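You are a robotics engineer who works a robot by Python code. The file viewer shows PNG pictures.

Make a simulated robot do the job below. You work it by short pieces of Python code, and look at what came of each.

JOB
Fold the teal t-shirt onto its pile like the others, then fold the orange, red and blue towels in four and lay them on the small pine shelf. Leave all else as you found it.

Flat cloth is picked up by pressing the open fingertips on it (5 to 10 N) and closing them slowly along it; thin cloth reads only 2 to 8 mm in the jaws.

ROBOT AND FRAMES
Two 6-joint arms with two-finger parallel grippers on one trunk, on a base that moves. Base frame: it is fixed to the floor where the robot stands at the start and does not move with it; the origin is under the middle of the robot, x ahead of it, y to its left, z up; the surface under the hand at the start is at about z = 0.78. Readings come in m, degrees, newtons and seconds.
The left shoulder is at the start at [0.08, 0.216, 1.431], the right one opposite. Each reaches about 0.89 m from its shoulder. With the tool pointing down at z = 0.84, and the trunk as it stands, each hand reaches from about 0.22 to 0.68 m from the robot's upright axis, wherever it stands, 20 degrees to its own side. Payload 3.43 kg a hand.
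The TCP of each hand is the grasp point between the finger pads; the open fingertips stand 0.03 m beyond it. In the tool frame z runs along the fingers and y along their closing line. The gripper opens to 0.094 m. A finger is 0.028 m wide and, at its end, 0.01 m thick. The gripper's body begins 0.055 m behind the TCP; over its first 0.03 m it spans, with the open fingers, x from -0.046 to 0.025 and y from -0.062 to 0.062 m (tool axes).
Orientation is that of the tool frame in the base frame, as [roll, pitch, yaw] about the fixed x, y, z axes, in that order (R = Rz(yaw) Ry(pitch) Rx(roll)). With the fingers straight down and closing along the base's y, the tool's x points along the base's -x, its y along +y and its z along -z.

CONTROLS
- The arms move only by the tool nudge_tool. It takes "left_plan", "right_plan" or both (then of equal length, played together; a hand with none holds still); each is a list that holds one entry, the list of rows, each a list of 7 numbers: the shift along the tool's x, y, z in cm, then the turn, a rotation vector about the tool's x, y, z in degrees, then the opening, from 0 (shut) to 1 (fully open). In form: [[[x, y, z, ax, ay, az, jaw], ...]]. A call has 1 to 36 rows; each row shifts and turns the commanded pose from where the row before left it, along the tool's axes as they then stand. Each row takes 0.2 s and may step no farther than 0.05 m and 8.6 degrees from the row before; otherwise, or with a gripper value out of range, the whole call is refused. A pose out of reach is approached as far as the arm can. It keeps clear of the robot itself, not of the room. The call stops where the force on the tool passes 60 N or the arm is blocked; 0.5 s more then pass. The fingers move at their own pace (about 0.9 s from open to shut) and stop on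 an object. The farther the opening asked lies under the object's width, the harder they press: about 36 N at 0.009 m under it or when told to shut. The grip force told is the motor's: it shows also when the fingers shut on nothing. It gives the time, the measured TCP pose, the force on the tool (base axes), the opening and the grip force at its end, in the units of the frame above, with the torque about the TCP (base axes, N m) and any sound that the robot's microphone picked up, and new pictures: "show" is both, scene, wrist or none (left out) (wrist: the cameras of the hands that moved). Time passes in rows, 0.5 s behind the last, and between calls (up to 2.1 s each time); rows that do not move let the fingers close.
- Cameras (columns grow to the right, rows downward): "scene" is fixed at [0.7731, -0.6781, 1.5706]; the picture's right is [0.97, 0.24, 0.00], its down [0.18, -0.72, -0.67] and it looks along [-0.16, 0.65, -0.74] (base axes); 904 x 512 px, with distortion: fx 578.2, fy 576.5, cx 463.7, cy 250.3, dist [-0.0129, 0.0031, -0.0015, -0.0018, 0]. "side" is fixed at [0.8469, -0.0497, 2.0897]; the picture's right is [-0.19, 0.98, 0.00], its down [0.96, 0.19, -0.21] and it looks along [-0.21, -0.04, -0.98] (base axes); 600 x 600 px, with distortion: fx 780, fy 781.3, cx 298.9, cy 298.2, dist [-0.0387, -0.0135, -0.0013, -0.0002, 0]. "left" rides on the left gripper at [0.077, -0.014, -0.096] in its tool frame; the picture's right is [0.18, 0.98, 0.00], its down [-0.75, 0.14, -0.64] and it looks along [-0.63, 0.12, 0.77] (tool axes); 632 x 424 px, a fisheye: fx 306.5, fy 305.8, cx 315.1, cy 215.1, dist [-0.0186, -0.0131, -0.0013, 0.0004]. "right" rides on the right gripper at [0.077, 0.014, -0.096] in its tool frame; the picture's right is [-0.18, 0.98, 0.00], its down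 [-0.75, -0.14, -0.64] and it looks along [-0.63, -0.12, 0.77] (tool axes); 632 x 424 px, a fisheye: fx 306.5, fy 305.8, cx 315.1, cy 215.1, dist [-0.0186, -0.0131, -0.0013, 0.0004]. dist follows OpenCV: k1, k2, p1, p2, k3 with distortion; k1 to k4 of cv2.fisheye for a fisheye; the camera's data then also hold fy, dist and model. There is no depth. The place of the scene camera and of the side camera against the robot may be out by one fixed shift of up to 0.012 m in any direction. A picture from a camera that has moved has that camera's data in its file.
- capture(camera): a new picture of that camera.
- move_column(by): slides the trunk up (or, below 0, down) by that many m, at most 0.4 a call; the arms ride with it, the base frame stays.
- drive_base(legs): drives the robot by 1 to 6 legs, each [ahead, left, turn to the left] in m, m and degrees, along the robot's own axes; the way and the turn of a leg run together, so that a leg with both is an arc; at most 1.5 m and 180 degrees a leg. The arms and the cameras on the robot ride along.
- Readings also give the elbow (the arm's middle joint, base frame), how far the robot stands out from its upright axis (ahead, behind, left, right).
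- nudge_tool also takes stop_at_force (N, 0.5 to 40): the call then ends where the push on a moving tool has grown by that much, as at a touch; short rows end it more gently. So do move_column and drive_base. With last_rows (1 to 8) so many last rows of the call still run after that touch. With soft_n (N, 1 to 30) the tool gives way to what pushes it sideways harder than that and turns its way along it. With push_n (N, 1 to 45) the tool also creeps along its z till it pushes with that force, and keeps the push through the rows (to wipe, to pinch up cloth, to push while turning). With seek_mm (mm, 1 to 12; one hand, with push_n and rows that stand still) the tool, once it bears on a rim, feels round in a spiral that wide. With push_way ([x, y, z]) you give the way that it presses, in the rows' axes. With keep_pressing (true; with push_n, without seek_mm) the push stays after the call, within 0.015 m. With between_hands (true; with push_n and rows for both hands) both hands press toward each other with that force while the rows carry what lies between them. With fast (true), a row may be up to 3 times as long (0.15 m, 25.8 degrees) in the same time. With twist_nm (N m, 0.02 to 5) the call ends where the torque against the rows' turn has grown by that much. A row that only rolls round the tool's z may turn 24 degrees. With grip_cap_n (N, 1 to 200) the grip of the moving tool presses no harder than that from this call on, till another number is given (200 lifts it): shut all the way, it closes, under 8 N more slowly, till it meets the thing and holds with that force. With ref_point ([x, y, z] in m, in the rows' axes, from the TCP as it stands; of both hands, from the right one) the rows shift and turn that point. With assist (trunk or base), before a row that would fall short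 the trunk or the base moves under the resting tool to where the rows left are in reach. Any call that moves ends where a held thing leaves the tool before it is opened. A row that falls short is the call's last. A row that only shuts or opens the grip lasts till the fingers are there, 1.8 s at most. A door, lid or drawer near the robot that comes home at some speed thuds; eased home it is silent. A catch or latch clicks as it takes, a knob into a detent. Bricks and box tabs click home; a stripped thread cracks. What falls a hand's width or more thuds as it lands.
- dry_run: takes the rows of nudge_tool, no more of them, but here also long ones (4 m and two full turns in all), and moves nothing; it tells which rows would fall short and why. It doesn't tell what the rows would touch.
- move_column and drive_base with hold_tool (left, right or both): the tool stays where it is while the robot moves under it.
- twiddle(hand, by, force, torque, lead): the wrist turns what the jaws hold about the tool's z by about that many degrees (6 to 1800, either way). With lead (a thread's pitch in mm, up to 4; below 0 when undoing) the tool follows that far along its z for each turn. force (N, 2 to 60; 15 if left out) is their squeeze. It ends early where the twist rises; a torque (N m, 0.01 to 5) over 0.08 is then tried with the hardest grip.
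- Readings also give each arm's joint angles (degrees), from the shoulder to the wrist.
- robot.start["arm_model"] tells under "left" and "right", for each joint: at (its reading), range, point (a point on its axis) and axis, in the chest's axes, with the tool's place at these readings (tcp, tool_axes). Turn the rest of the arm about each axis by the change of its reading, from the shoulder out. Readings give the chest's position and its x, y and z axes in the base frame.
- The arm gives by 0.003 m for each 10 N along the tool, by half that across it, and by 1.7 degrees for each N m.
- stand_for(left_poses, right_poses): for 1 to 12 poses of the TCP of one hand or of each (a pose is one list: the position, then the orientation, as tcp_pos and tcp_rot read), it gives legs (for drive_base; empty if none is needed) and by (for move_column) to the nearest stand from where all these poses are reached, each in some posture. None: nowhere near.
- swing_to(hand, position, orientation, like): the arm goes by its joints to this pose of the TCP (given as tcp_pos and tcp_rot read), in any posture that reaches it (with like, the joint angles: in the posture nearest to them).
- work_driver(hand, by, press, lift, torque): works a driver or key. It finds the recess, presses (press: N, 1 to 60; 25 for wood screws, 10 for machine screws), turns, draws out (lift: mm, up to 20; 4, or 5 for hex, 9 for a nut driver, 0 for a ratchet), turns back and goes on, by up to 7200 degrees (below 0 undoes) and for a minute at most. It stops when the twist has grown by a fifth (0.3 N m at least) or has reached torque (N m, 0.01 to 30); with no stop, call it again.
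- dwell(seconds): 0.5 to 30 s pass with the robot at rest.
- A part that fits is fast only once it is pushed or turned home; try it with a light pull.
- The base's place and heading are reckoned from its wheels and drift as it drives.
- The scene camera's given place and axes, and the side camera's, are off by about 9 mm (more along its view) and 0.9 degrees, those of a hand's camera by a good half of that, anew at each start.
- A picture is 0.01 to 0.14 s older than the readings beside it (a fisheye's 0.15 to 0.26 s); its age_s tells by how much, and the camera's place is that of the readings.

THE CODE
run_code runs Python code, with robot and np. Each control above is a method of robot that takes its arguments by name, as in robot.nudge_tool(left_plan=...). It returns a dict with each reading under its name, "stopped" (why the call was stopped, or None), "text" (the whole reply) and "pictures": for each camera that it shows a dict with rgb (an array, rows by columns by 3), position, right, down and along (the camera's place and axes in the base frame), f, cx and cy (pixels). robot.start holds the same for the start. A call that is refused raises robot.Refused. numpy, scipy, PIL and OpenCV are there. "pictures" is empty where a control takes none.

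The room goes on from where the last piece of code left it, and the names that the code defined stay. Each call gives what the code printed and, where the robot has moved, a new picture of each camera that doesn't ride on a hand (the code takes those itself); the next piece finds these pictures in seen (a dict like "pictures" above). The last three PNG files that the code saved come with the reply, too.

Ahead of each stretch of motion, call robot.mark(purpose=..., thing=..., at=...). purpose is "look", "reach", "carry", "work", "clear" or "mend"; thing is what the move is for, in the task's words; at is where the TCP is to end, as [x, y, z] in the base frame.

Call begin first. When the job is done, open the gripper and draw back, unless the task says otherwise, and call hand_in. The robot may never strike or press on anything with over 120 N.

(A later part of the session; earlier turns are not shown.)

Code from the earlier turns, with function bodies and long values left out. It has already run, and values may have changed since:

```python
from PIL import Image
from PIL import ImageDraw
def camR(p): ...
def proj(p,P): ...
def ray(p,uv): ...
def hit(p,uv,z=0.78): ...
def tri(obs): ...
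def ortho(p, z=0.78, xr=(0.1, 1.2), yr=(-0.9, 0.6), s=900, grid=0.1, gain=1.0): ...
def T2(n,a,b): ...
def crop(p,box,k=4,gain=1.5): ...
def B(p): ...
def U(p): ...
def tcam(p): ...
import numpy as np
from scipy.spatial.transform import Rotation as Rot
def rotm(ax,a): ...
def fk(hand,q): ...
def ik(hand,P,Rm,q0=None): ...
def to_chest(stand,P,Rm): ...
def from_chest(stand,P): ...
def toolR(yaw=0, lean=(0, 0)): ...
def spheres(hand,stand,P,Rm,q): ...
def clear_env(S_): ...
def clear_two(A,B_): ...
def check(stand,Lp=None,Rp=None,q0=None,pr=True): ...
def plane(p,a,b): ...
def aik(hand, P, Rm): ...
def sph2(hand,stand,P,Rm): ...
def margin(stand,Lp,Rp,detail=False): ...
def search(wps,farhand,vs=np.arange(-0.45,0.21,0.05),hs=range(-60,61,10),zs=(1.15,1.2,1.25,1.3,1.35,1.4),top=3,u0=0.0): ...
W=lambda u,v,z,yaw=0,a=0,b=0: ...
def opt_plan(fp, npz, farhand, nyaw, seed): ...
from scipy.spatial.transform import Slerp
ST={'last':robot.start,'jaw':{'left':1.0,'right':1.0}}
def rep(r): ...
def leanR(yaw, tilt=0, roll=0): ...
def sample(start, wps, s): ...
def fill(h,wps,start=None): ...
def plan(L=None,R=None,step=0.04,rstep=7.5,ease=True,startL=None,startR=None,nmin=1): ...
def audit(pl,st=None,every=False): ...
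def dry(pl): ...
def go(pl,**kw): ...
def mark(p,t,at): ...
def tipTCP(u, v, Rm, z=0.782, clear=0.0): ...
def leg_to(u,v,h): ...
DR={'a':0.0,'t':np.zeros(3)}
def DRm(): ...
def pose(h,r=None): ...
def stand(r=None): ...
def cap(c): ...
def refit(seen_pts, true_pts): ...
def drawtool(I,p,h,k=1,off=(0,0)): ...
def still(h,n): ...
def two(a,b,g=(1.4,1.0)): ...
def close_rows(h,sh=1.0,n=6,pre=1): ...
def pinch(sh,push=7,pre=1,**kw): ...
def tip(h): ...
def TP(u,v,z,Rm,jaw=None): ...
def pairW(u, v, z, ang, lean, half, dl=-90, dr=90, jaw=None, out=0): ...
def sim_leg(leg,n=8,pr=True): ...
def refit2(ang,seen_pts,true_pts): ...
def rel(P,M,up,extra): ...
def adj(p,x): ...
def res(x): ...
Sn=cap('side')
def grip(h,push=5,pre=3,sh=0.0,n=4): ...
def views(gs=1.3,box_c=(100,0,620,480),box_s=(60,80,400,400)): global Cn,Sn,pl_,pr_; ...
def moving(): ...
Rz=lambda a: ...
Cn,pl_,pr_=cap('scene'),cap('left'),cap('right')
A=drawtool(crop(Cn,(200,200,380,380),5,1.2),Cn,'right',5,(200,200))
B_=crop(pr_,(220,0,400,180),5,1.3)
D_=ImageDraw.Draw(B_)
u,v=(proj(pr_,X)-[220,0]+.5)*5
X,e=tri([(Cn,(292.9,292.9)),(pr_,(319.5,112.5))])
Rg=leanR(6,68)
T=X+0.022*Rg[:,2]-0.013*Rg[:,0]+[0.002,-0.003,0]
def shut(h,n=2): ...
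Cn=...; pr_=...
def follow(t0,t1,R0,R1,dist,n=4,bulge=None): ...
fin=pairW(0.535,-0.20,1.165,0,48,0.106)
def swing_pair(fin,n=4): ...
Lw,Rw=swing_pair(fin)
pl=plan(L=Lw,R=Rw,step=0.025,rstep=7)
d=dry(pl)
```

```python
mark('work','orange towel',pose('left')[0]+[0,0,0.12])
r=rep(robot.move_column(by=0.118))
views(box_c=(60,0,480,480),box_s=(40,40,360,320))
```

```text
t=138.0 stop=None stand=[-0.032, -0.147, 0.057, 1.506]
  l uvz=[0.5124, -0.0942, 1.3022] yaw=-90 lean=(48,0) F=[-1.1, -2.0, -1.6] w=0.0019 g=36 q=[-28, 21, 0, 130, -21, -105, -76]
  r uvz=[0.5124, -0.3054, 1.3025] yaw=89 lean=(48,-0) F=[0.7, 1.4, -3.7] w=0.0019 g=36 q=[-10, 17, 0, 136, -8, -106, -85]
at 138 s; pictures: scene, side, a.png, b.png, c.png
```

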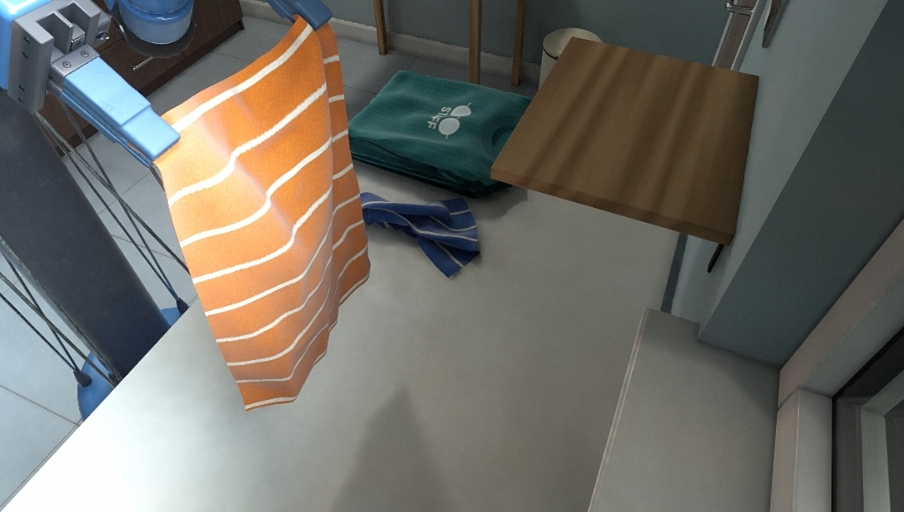

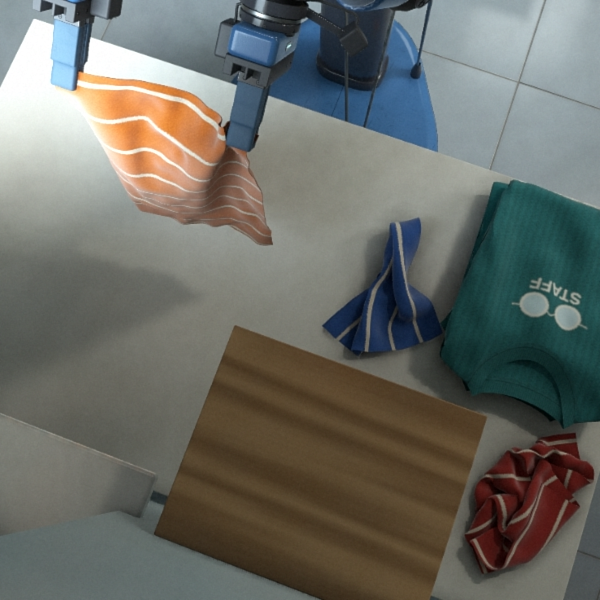

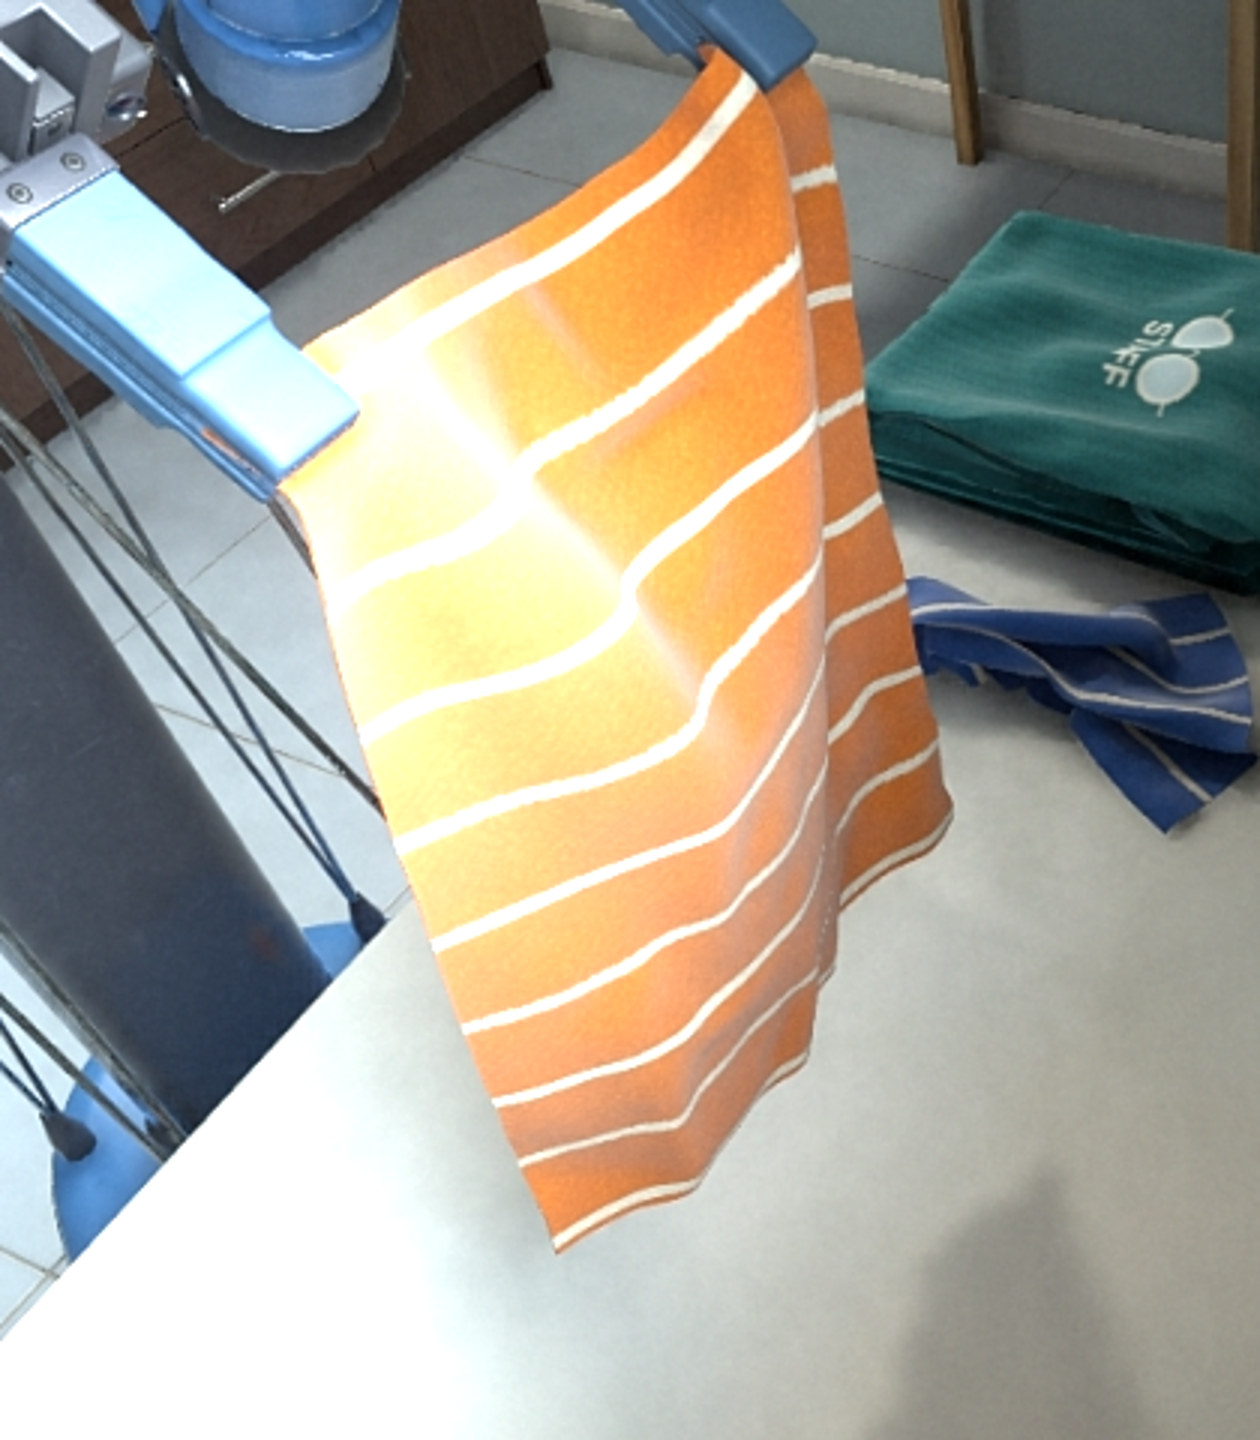

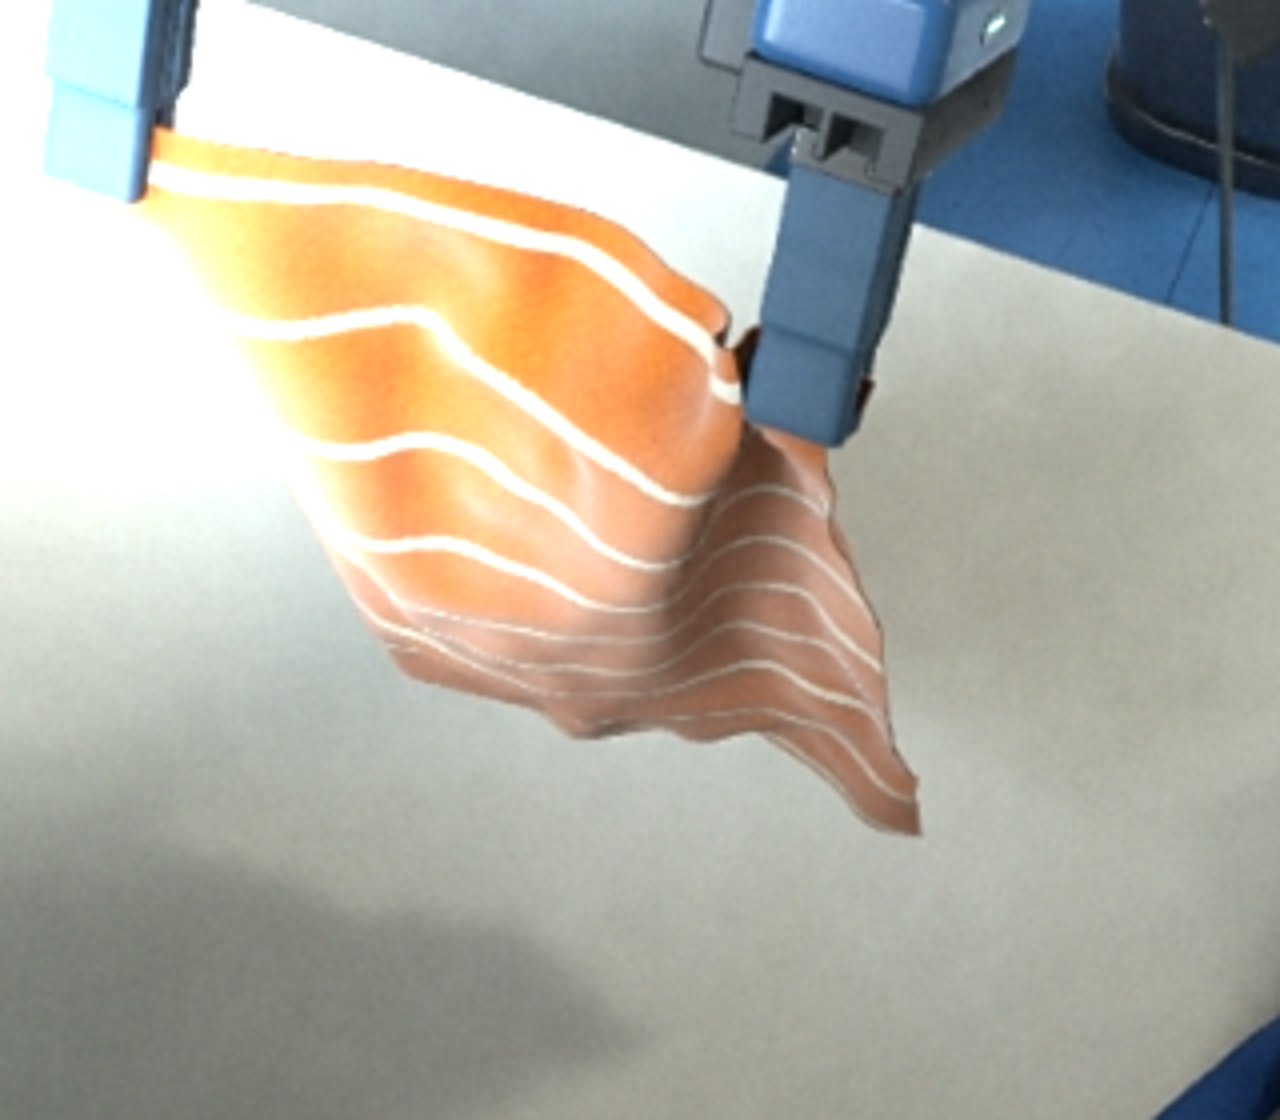

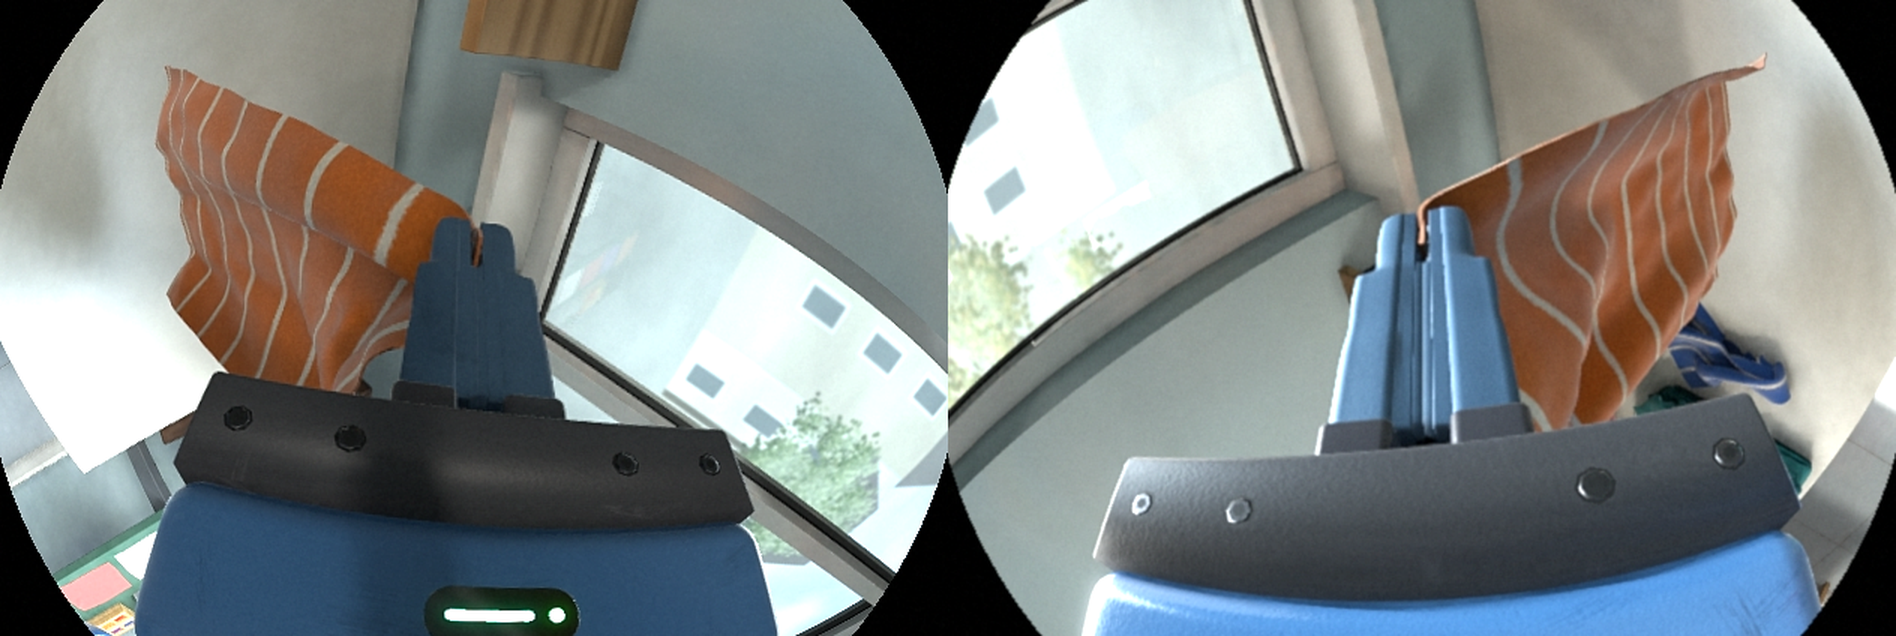

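```python
cs=lambda x,y:(60+x/3-.33,y/3-.33);ss=lambda x,y:(40+x/4-.37,40+y/4-.37)
print('BL',tri([(Cn,cs(953,812)),(Sn,ss(920,833))]));print('BR',tri([(Cn,cs(556,1253)),(Sn,ss(407,675))]))
def curve3(pa,A,pb,Bp):
    Bp=np.array(Bp,float);t=np.linspace(0,len(Bp)-1,200);Bd=np.stack([np.interp(t,range(len(Bp)),Bp[:,i]) for i in(0,1)],1);out=[]
    for a in A:
        c=[tri([(pa,a),(pb,tuple(b))]) for b in Bd];i=int(np.argmin([x[1][0] for x in c]));out.append(c[i][0])
    return np.array(out)
P3=curve3(Sn,[ss(*p) for p in [(150,173),(260,190),(365,195),(470,222),(575,247),(650,300),(708,345),(718,387),(738,392)]],Cn,[cs(*p) for p in [(335,392),(400,352),(450,312),(520,272),(600,222),(670,172),(720,120),(752,82)]])
print(P3.round(3),np.linalg.norm(np.diff(P3,axis=0),axis=1).sum(),np.linalg.norm(P3[0]-P3[-1]));print(tip('left'),tip('right'))
```

```text
BL (array([ 0.53947057, -0.07957064,  0.89696085]), [0.0022372877909069373, 0.002239647329717311])
BR (array([ 0.50823366, -0.3275019 ,  0.84797651]), [0.02744477808081737, 0.027443384243528695])
[[ 0.534 -0.295  1.296]
 [ 0.525 -0.268  1.287]
 [ 0.512 -0.243  1.277]
 [ 0.507 -0.214  1.27 ]
 [ 0.501 -0.186  1.263]
 [ 0.511 -0.158  1.267]
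 [ 0.521 -0.135  1.275]
 [ 0.54  -0.123  1.295]
 [ 0.54  -0.117  1.295]] 0.21151929619418516 0.17808509338918907
[ 0.5348174  -0.09402804  1.28224312] [ 0.53475651 -0.30541184  1.28246515]
at 138 s; pictures: none, as the robot has not moved
```

```python
hf=0.115;vc=-0.21
path=[(0.495,1.245,44,0.113),(0.468,1.20,38,hf),(0.495,1.16,36,hf),(0.595,1.07,33,hf),(0.70,0.975,28,hf)]
Ws=[pairW(u,vc,z,0,l,h_) for u,z,l,h_ in path]
pl=plan(L=[w[0] for w in Ws],R=[w[1] for w in Ws],step=0.022,rstep=5);audit(pl);d=dry(pl)
def tviews(z=0.783,xr=(0.35,0.8),yr=(-0.45,0.05)):
    global Cn,Sn,pl_,pr_
    Cn,Sn,pl_,pr_=cap('scene'),cap('side'),cap('left'),cap('right')
    ortho(Sn,z=z,gain=1.2,xr=xr,yr=yr,s=2200,grid=0.02).save('a.png');crop(Cn,(150,150,600,512),3,1.2).save('b.png');two(pl_,pr_,(1.2,1.2)).save('c.png')
if 'every row' in d['text']:
    mark('work','orange towel',Ws[-1][0][0]);r=go(pl);tviews()
```

```text
rows 22 tightest [((0.016, 22), 'leftshelf'), ((0.021, 4), 'rightel'), ((0.026, 5), 'leftj6'), ((0.03, 4), 'rightj6'), ((0.03, 22), 'leftreach')]
DRY every row is in reach
t=144.8 stop=None stand=[-0.031, -0.147, 0.057, 1.506]
  l uvz=[0.6852, -0.096, 1.0024] yaw=-90 lean=(28,-0) F=[-2.1, -1.6, -0.8] w=0.0019 g=36 q=[-17, 38, 0, 49, -9, -60, -70]
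  r uvz=[0.6858, -0.3265, 1.0024] yaw=90 lean=(28,-0) F=[-0.6, 1.0, -1.9] w=0.0019 g=36 q=[-4, 32, 0, 58, -2, -63, -86]
  left joints allow a turn about the tool's z of: [100.0, -240.0]
  right joints allow a turn about the tool's z of: [250.0, -80.0]
at 145 s; pictures: scene, side, a.png, b.png, c.png
```

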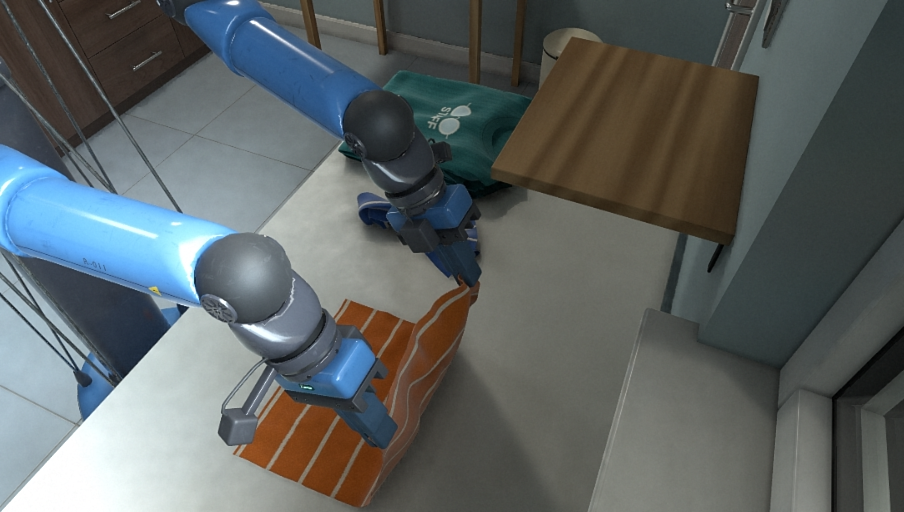

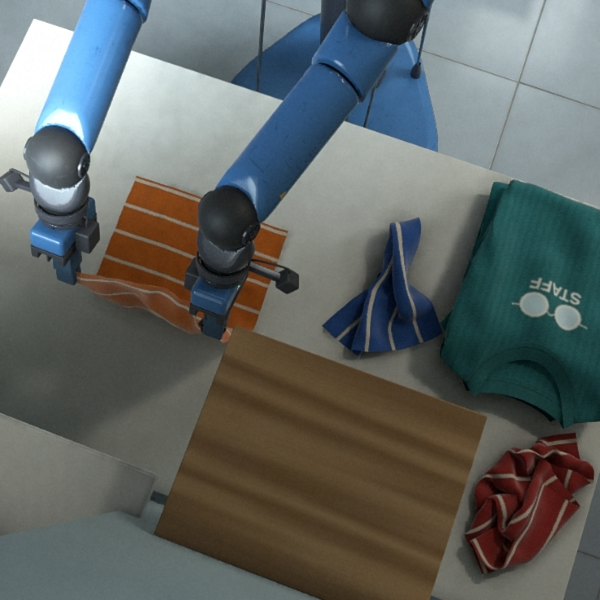

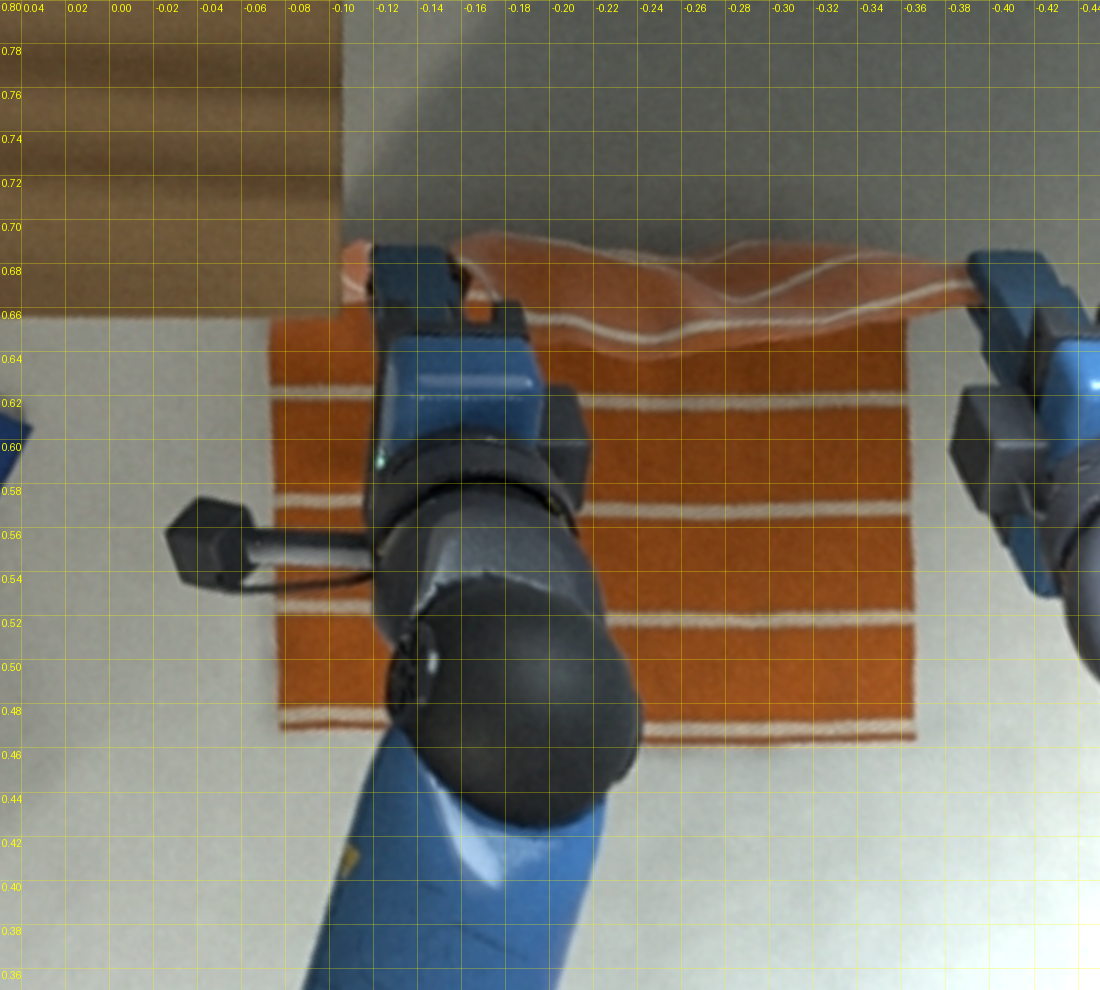

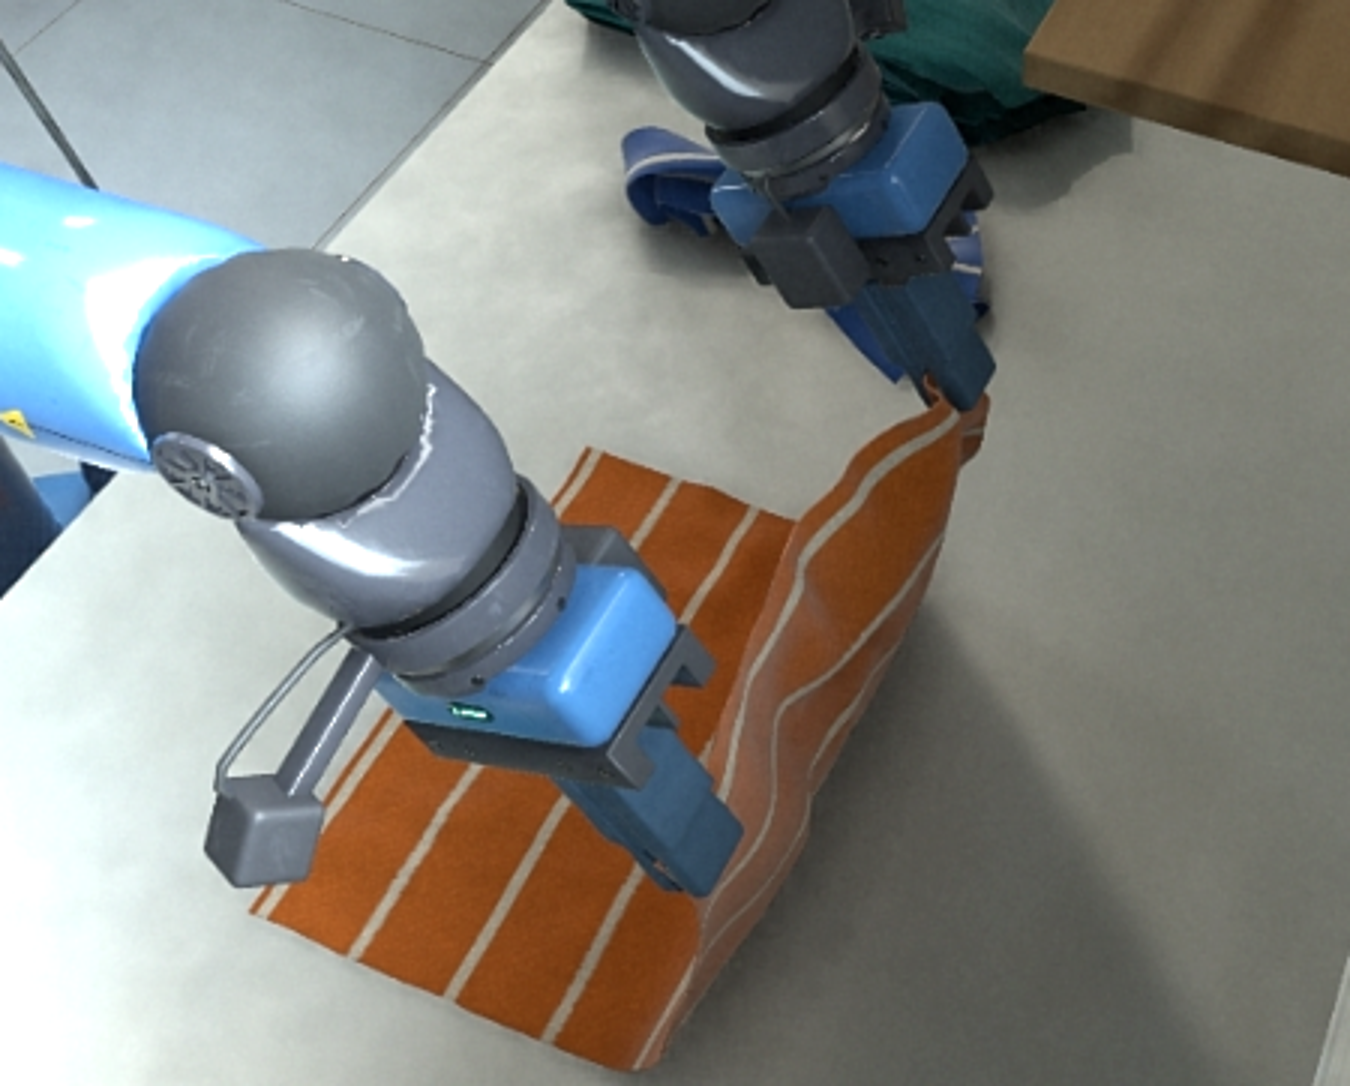

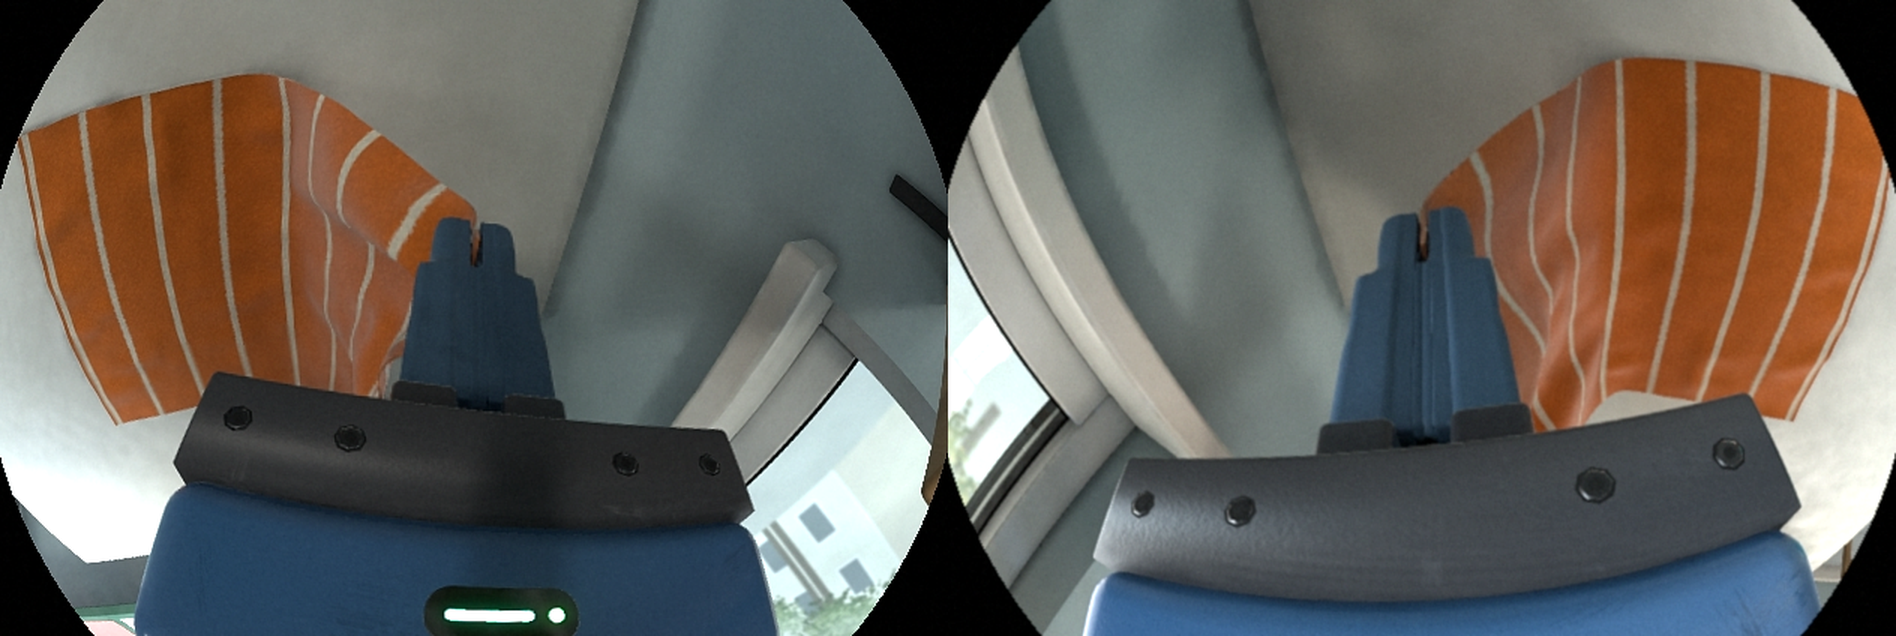

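```python
DR['t']=DR['t']+[0.001,-0.004,0]
hf=0.119
path=[(0.66,-0.22,0.962,30,0.117),(0.572,-0.229,0.882,38,hf),(0.489,-0.233,0.799,48,hf)]
Ws=[pairW(u,v,z,-1,l,h_) for u,v,z,l,h_ in path]
pl=plan(L=[w[0] for w in Ws],R=[w[1] for w in Ws],step=0.024,rstep=5);audit(pl);d=dry(pl)
if 'every row' in d['text']:
    mark('work','orange towel',Ws[-1][0][0]);r=go(pl);tviews(z=0.787)
```

```text
rows 14 tightest [((0.019, 0), 'leftshelf'), ((0.031, 0), 'leftreach'), ((0.031, 14), 'lefttable'), ((0.031, 14), 'righttable'), ((0.04, 14), 'leftcol')]
DRY every row is in reach
t=148.5 stop=None stand=[-0.03, -0.151, 0.057, 1.506]
  l uvz=[0.4679, -0.1139, 0.8194] yaw=-90 lean=(48,-2) F=[-0.5, -2.4, -0.9] w=0.0019 g=36 q=[-33, 4, 0, 56, -55, -28, -15]
  r uvz=[0.465, -0.3509, 0.8186] yaw=89 lean=(48,-1) F=[1.1, 1.7, -2.5] w=0.0019 g=36 q=[-4, -5, 0, 66, -14, -13, -73]
  left joints allow a turn about the tool's z of: [150.0, -180.0]
  right joints allow a turn about the tool's z of: [250.0, -100.0]
at 148 s; pictures: scene, side, a.png, b.png, c.png
```

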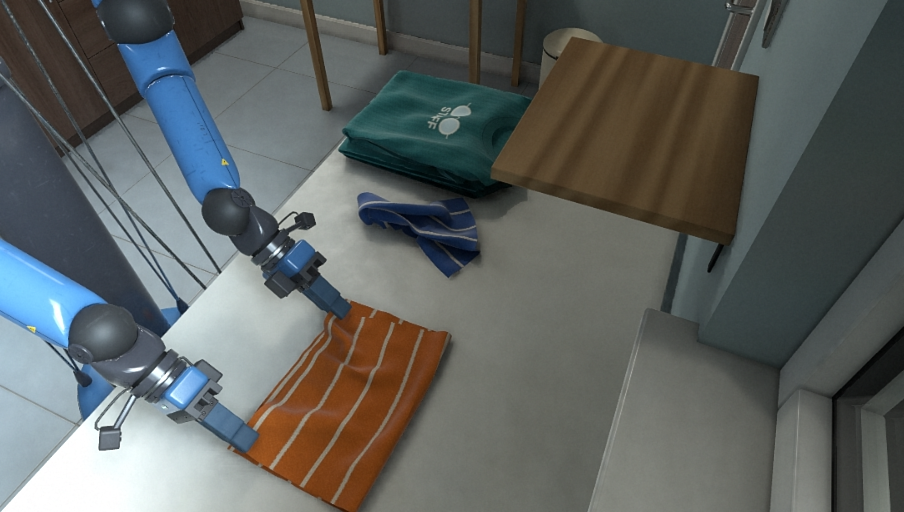

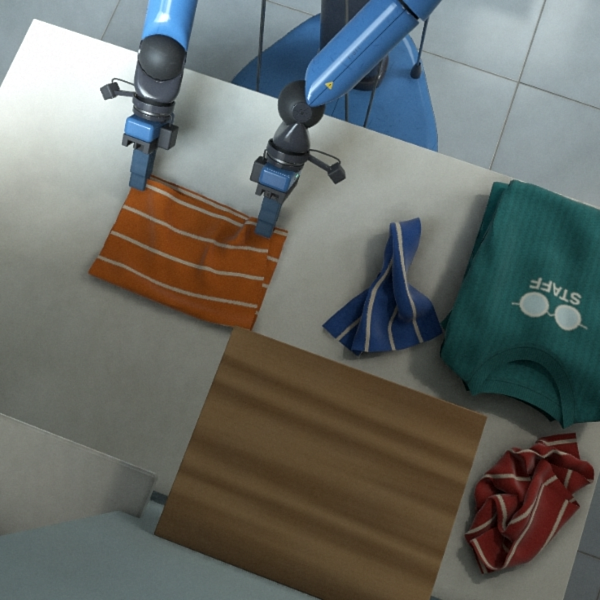

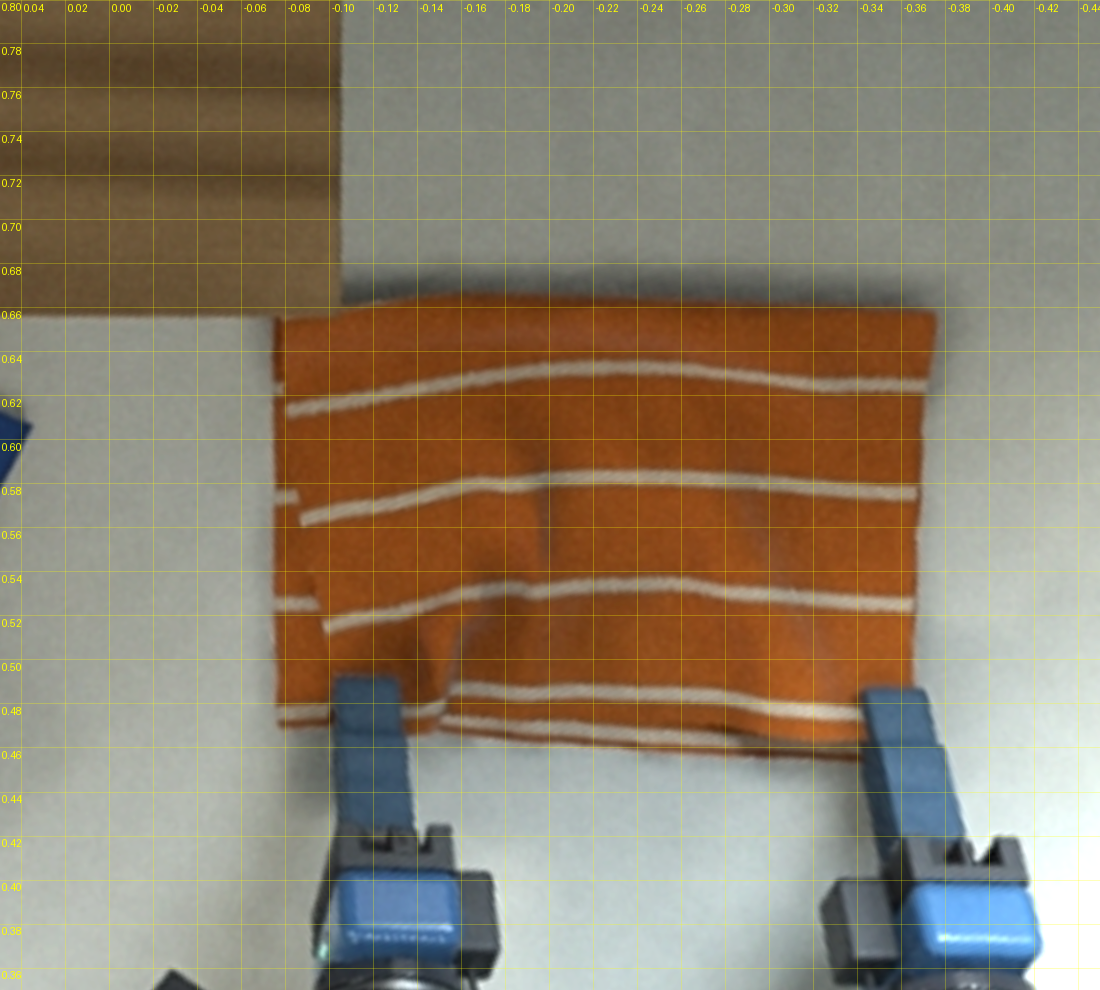

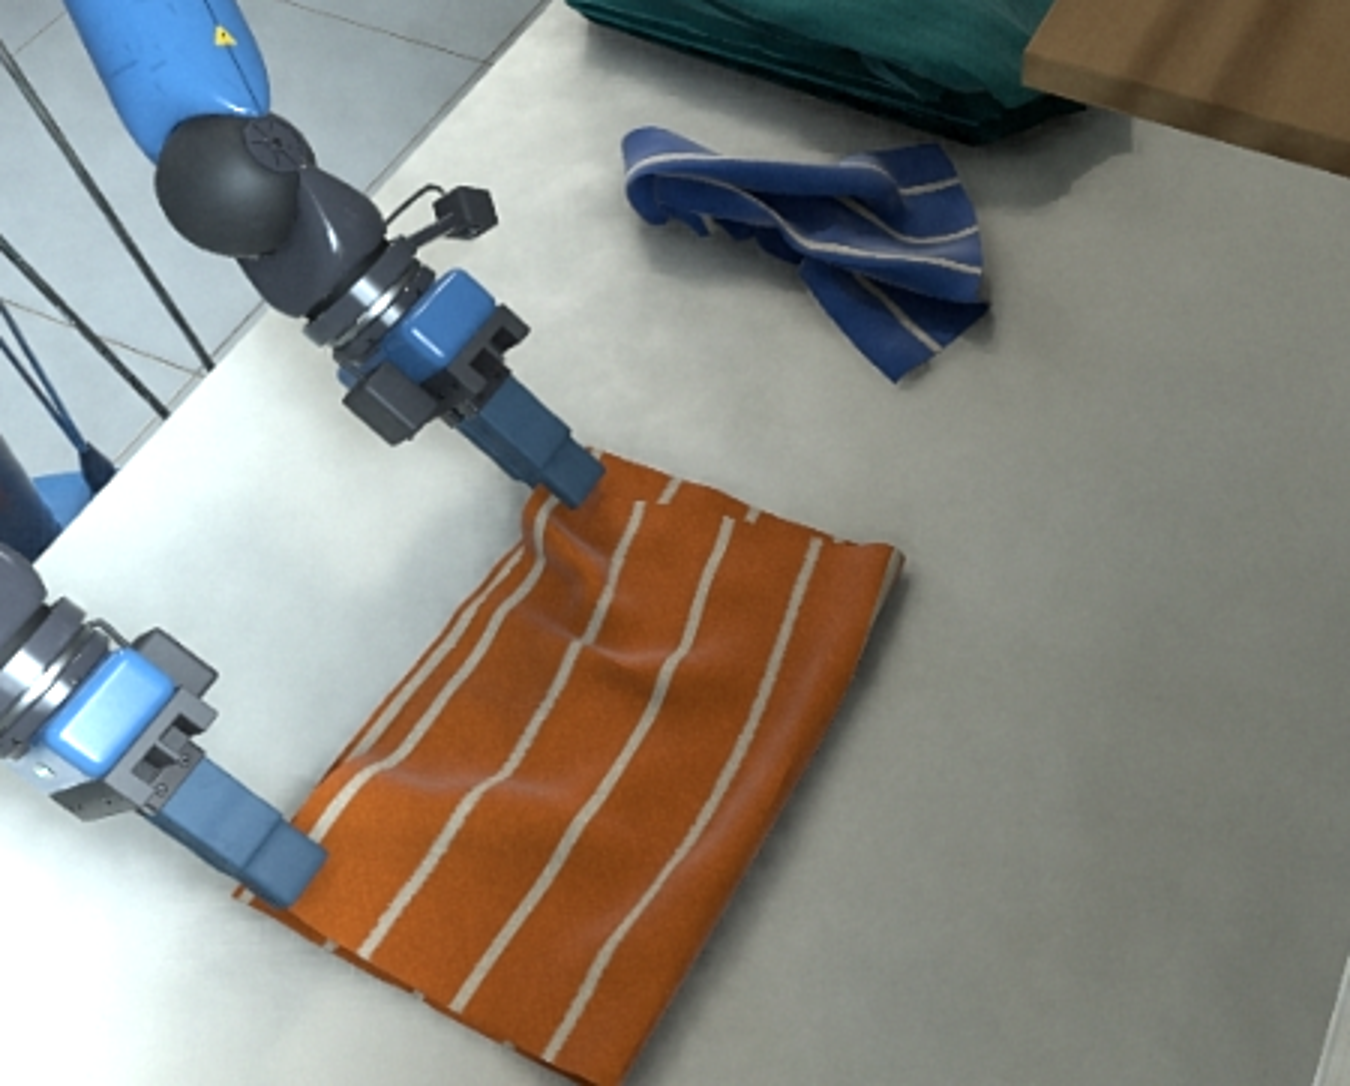

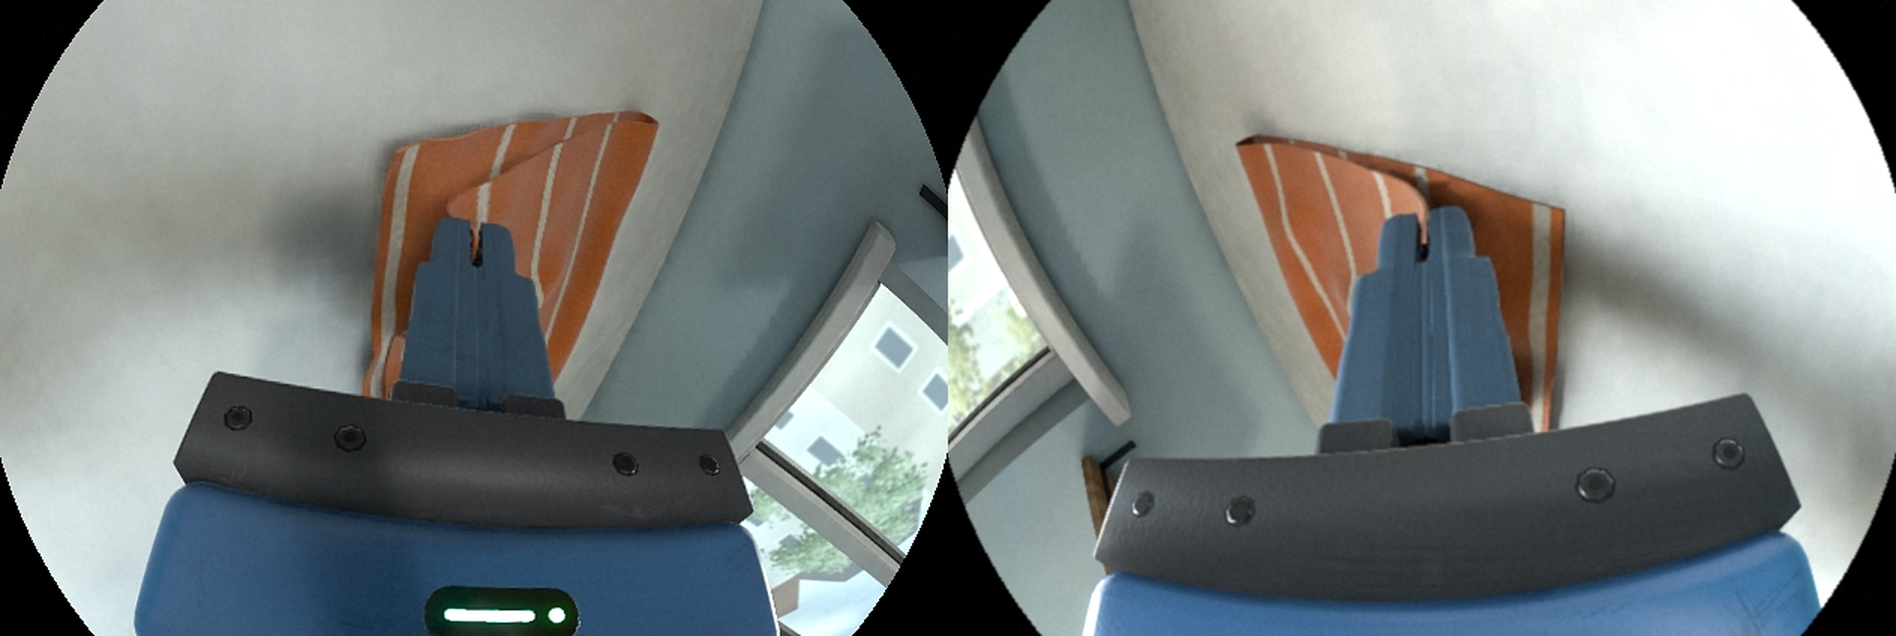

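```python
PL,ML=pose('left');PR,MR=pose('right')
def rel(P,M,up,shift,extra):
    a=P+shift;b=a+0.009*up
    return [(a,M,0),(b,M,0.026),(b+[-0.028,0,0.014],M,0.026)]+extra
Lw=rel(PL,ML,ML[:,1],np.array([-0.002,0.019,-0.002]),[TP(.50,-.09,.875,toolR(-125,(32,-3)),0.04),TP(.57,-.13,.90,toolR(-170,(26,-8)),0.05)])
Rw=rel(PR,MR,-MR[:,1],np.array([-0.006,-0.001,-0.002]),[TP(.455,-.33,.855,toolR(55,(36,0)),0.04),TP(.47,-.27,.86,toolR(10,(30,0)),0.05)])
pl=plan(L=Lw,R=Rw,step=0.03,rstep=8.3);audit(pl);d=dry(pl)
def pick2(u0,v0,u1,v1,tf=12,tn=30,clear=0.010):
    ang=np.degrees(np.arctan2(v1-v0,u1-u0));Mf=leanR(ang+180,-tf);Mn=leanR(ang,tn)
    return (tipTCP(u1,v1,Mf,clear=clear),Mf),(tipTCP(u0,v0,Mn,clear=clear),Mn)
s_=stand()
for z in (1.27,1.3):
    a,b=pick2(.49,-.221,.64,-.221);print(z,margin((*s_[:3],z),a,b,True),margin((*s_[:3],z),Lw[-1][:2],Rw[-1][:2],True));check((*s_[:3],z),a,b,q0={'left':([-27,50,30,0,-80,-150],)})
if 'every row' in d['text']:
    mark('clear','orange towel',Lw[-1][0]);r=go(pl);tviews(z=0.787)
```

```text
rows 15 tightest [((0.028, 1), 'righttable'), ((0.03, 1), 'lefttable'), ((0.039, 4), 'rightcol'), ((0.04, 0), 'leftcol'), ((0.068, 15), 'two')]
DRY every row is in reach
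1.27 [(0.012, 'two'), (0.022, 'leftreach'), (0.046, 'rightcol')] [(0.048, 'rightcol'), (0.06, 'leftcol'), (0.062, 'leftj6')]
l q[-28, 48, 43, -6, -80, -152] e0.0 (0.084, 'table/body') | r q[-24, 2, 112, -12, -86, 22] e0.0 (0.065, 'table/cam') (0.01, 'fore/wrist')
1.3 [(0.01, 'leftreach'), (0.022, 'two'), (0.045, 'rightcol')] [(0.047, 'rightcol'), (0.058, 'leftcol'), (0.068, 'two')]
l q[-28, 50, 34, -6, -73, -151] e0.0 (0.084, 'table/body') | r q[-24, 1, 107, -12, -80, 23] e0.0 (0.065, 'table/cam') (0.022, 'fore/wrist')
t=152.0 stop=None stand=[-0.03, -0.151, 0.057, 1.506]
  l uvz=[0.5572, -0.1266, 0.9268] yaw=-173 lean=(26,-8) F=[-0.3, -1.4, 0.0] w=0.0496 g=0 q=[-22, 16, 0, 70, -3, -59, -148]
  r uvz=[0.4551, -0.271, 0.8852] yaw=9 lean=(30,-0) F=[0.2, 0.8, -2.3] w=0.0493 g=0 q=[-17, -5, 0, 87, -11, -54, 11]
  left joints allow a turn about the tool's z of: [20.0, -320.0]
  right joints allow a turn about the tool's z of: [160.0, -180.0]
at 152 s; pictures: scene, side, a.png, b.png, c.png
```

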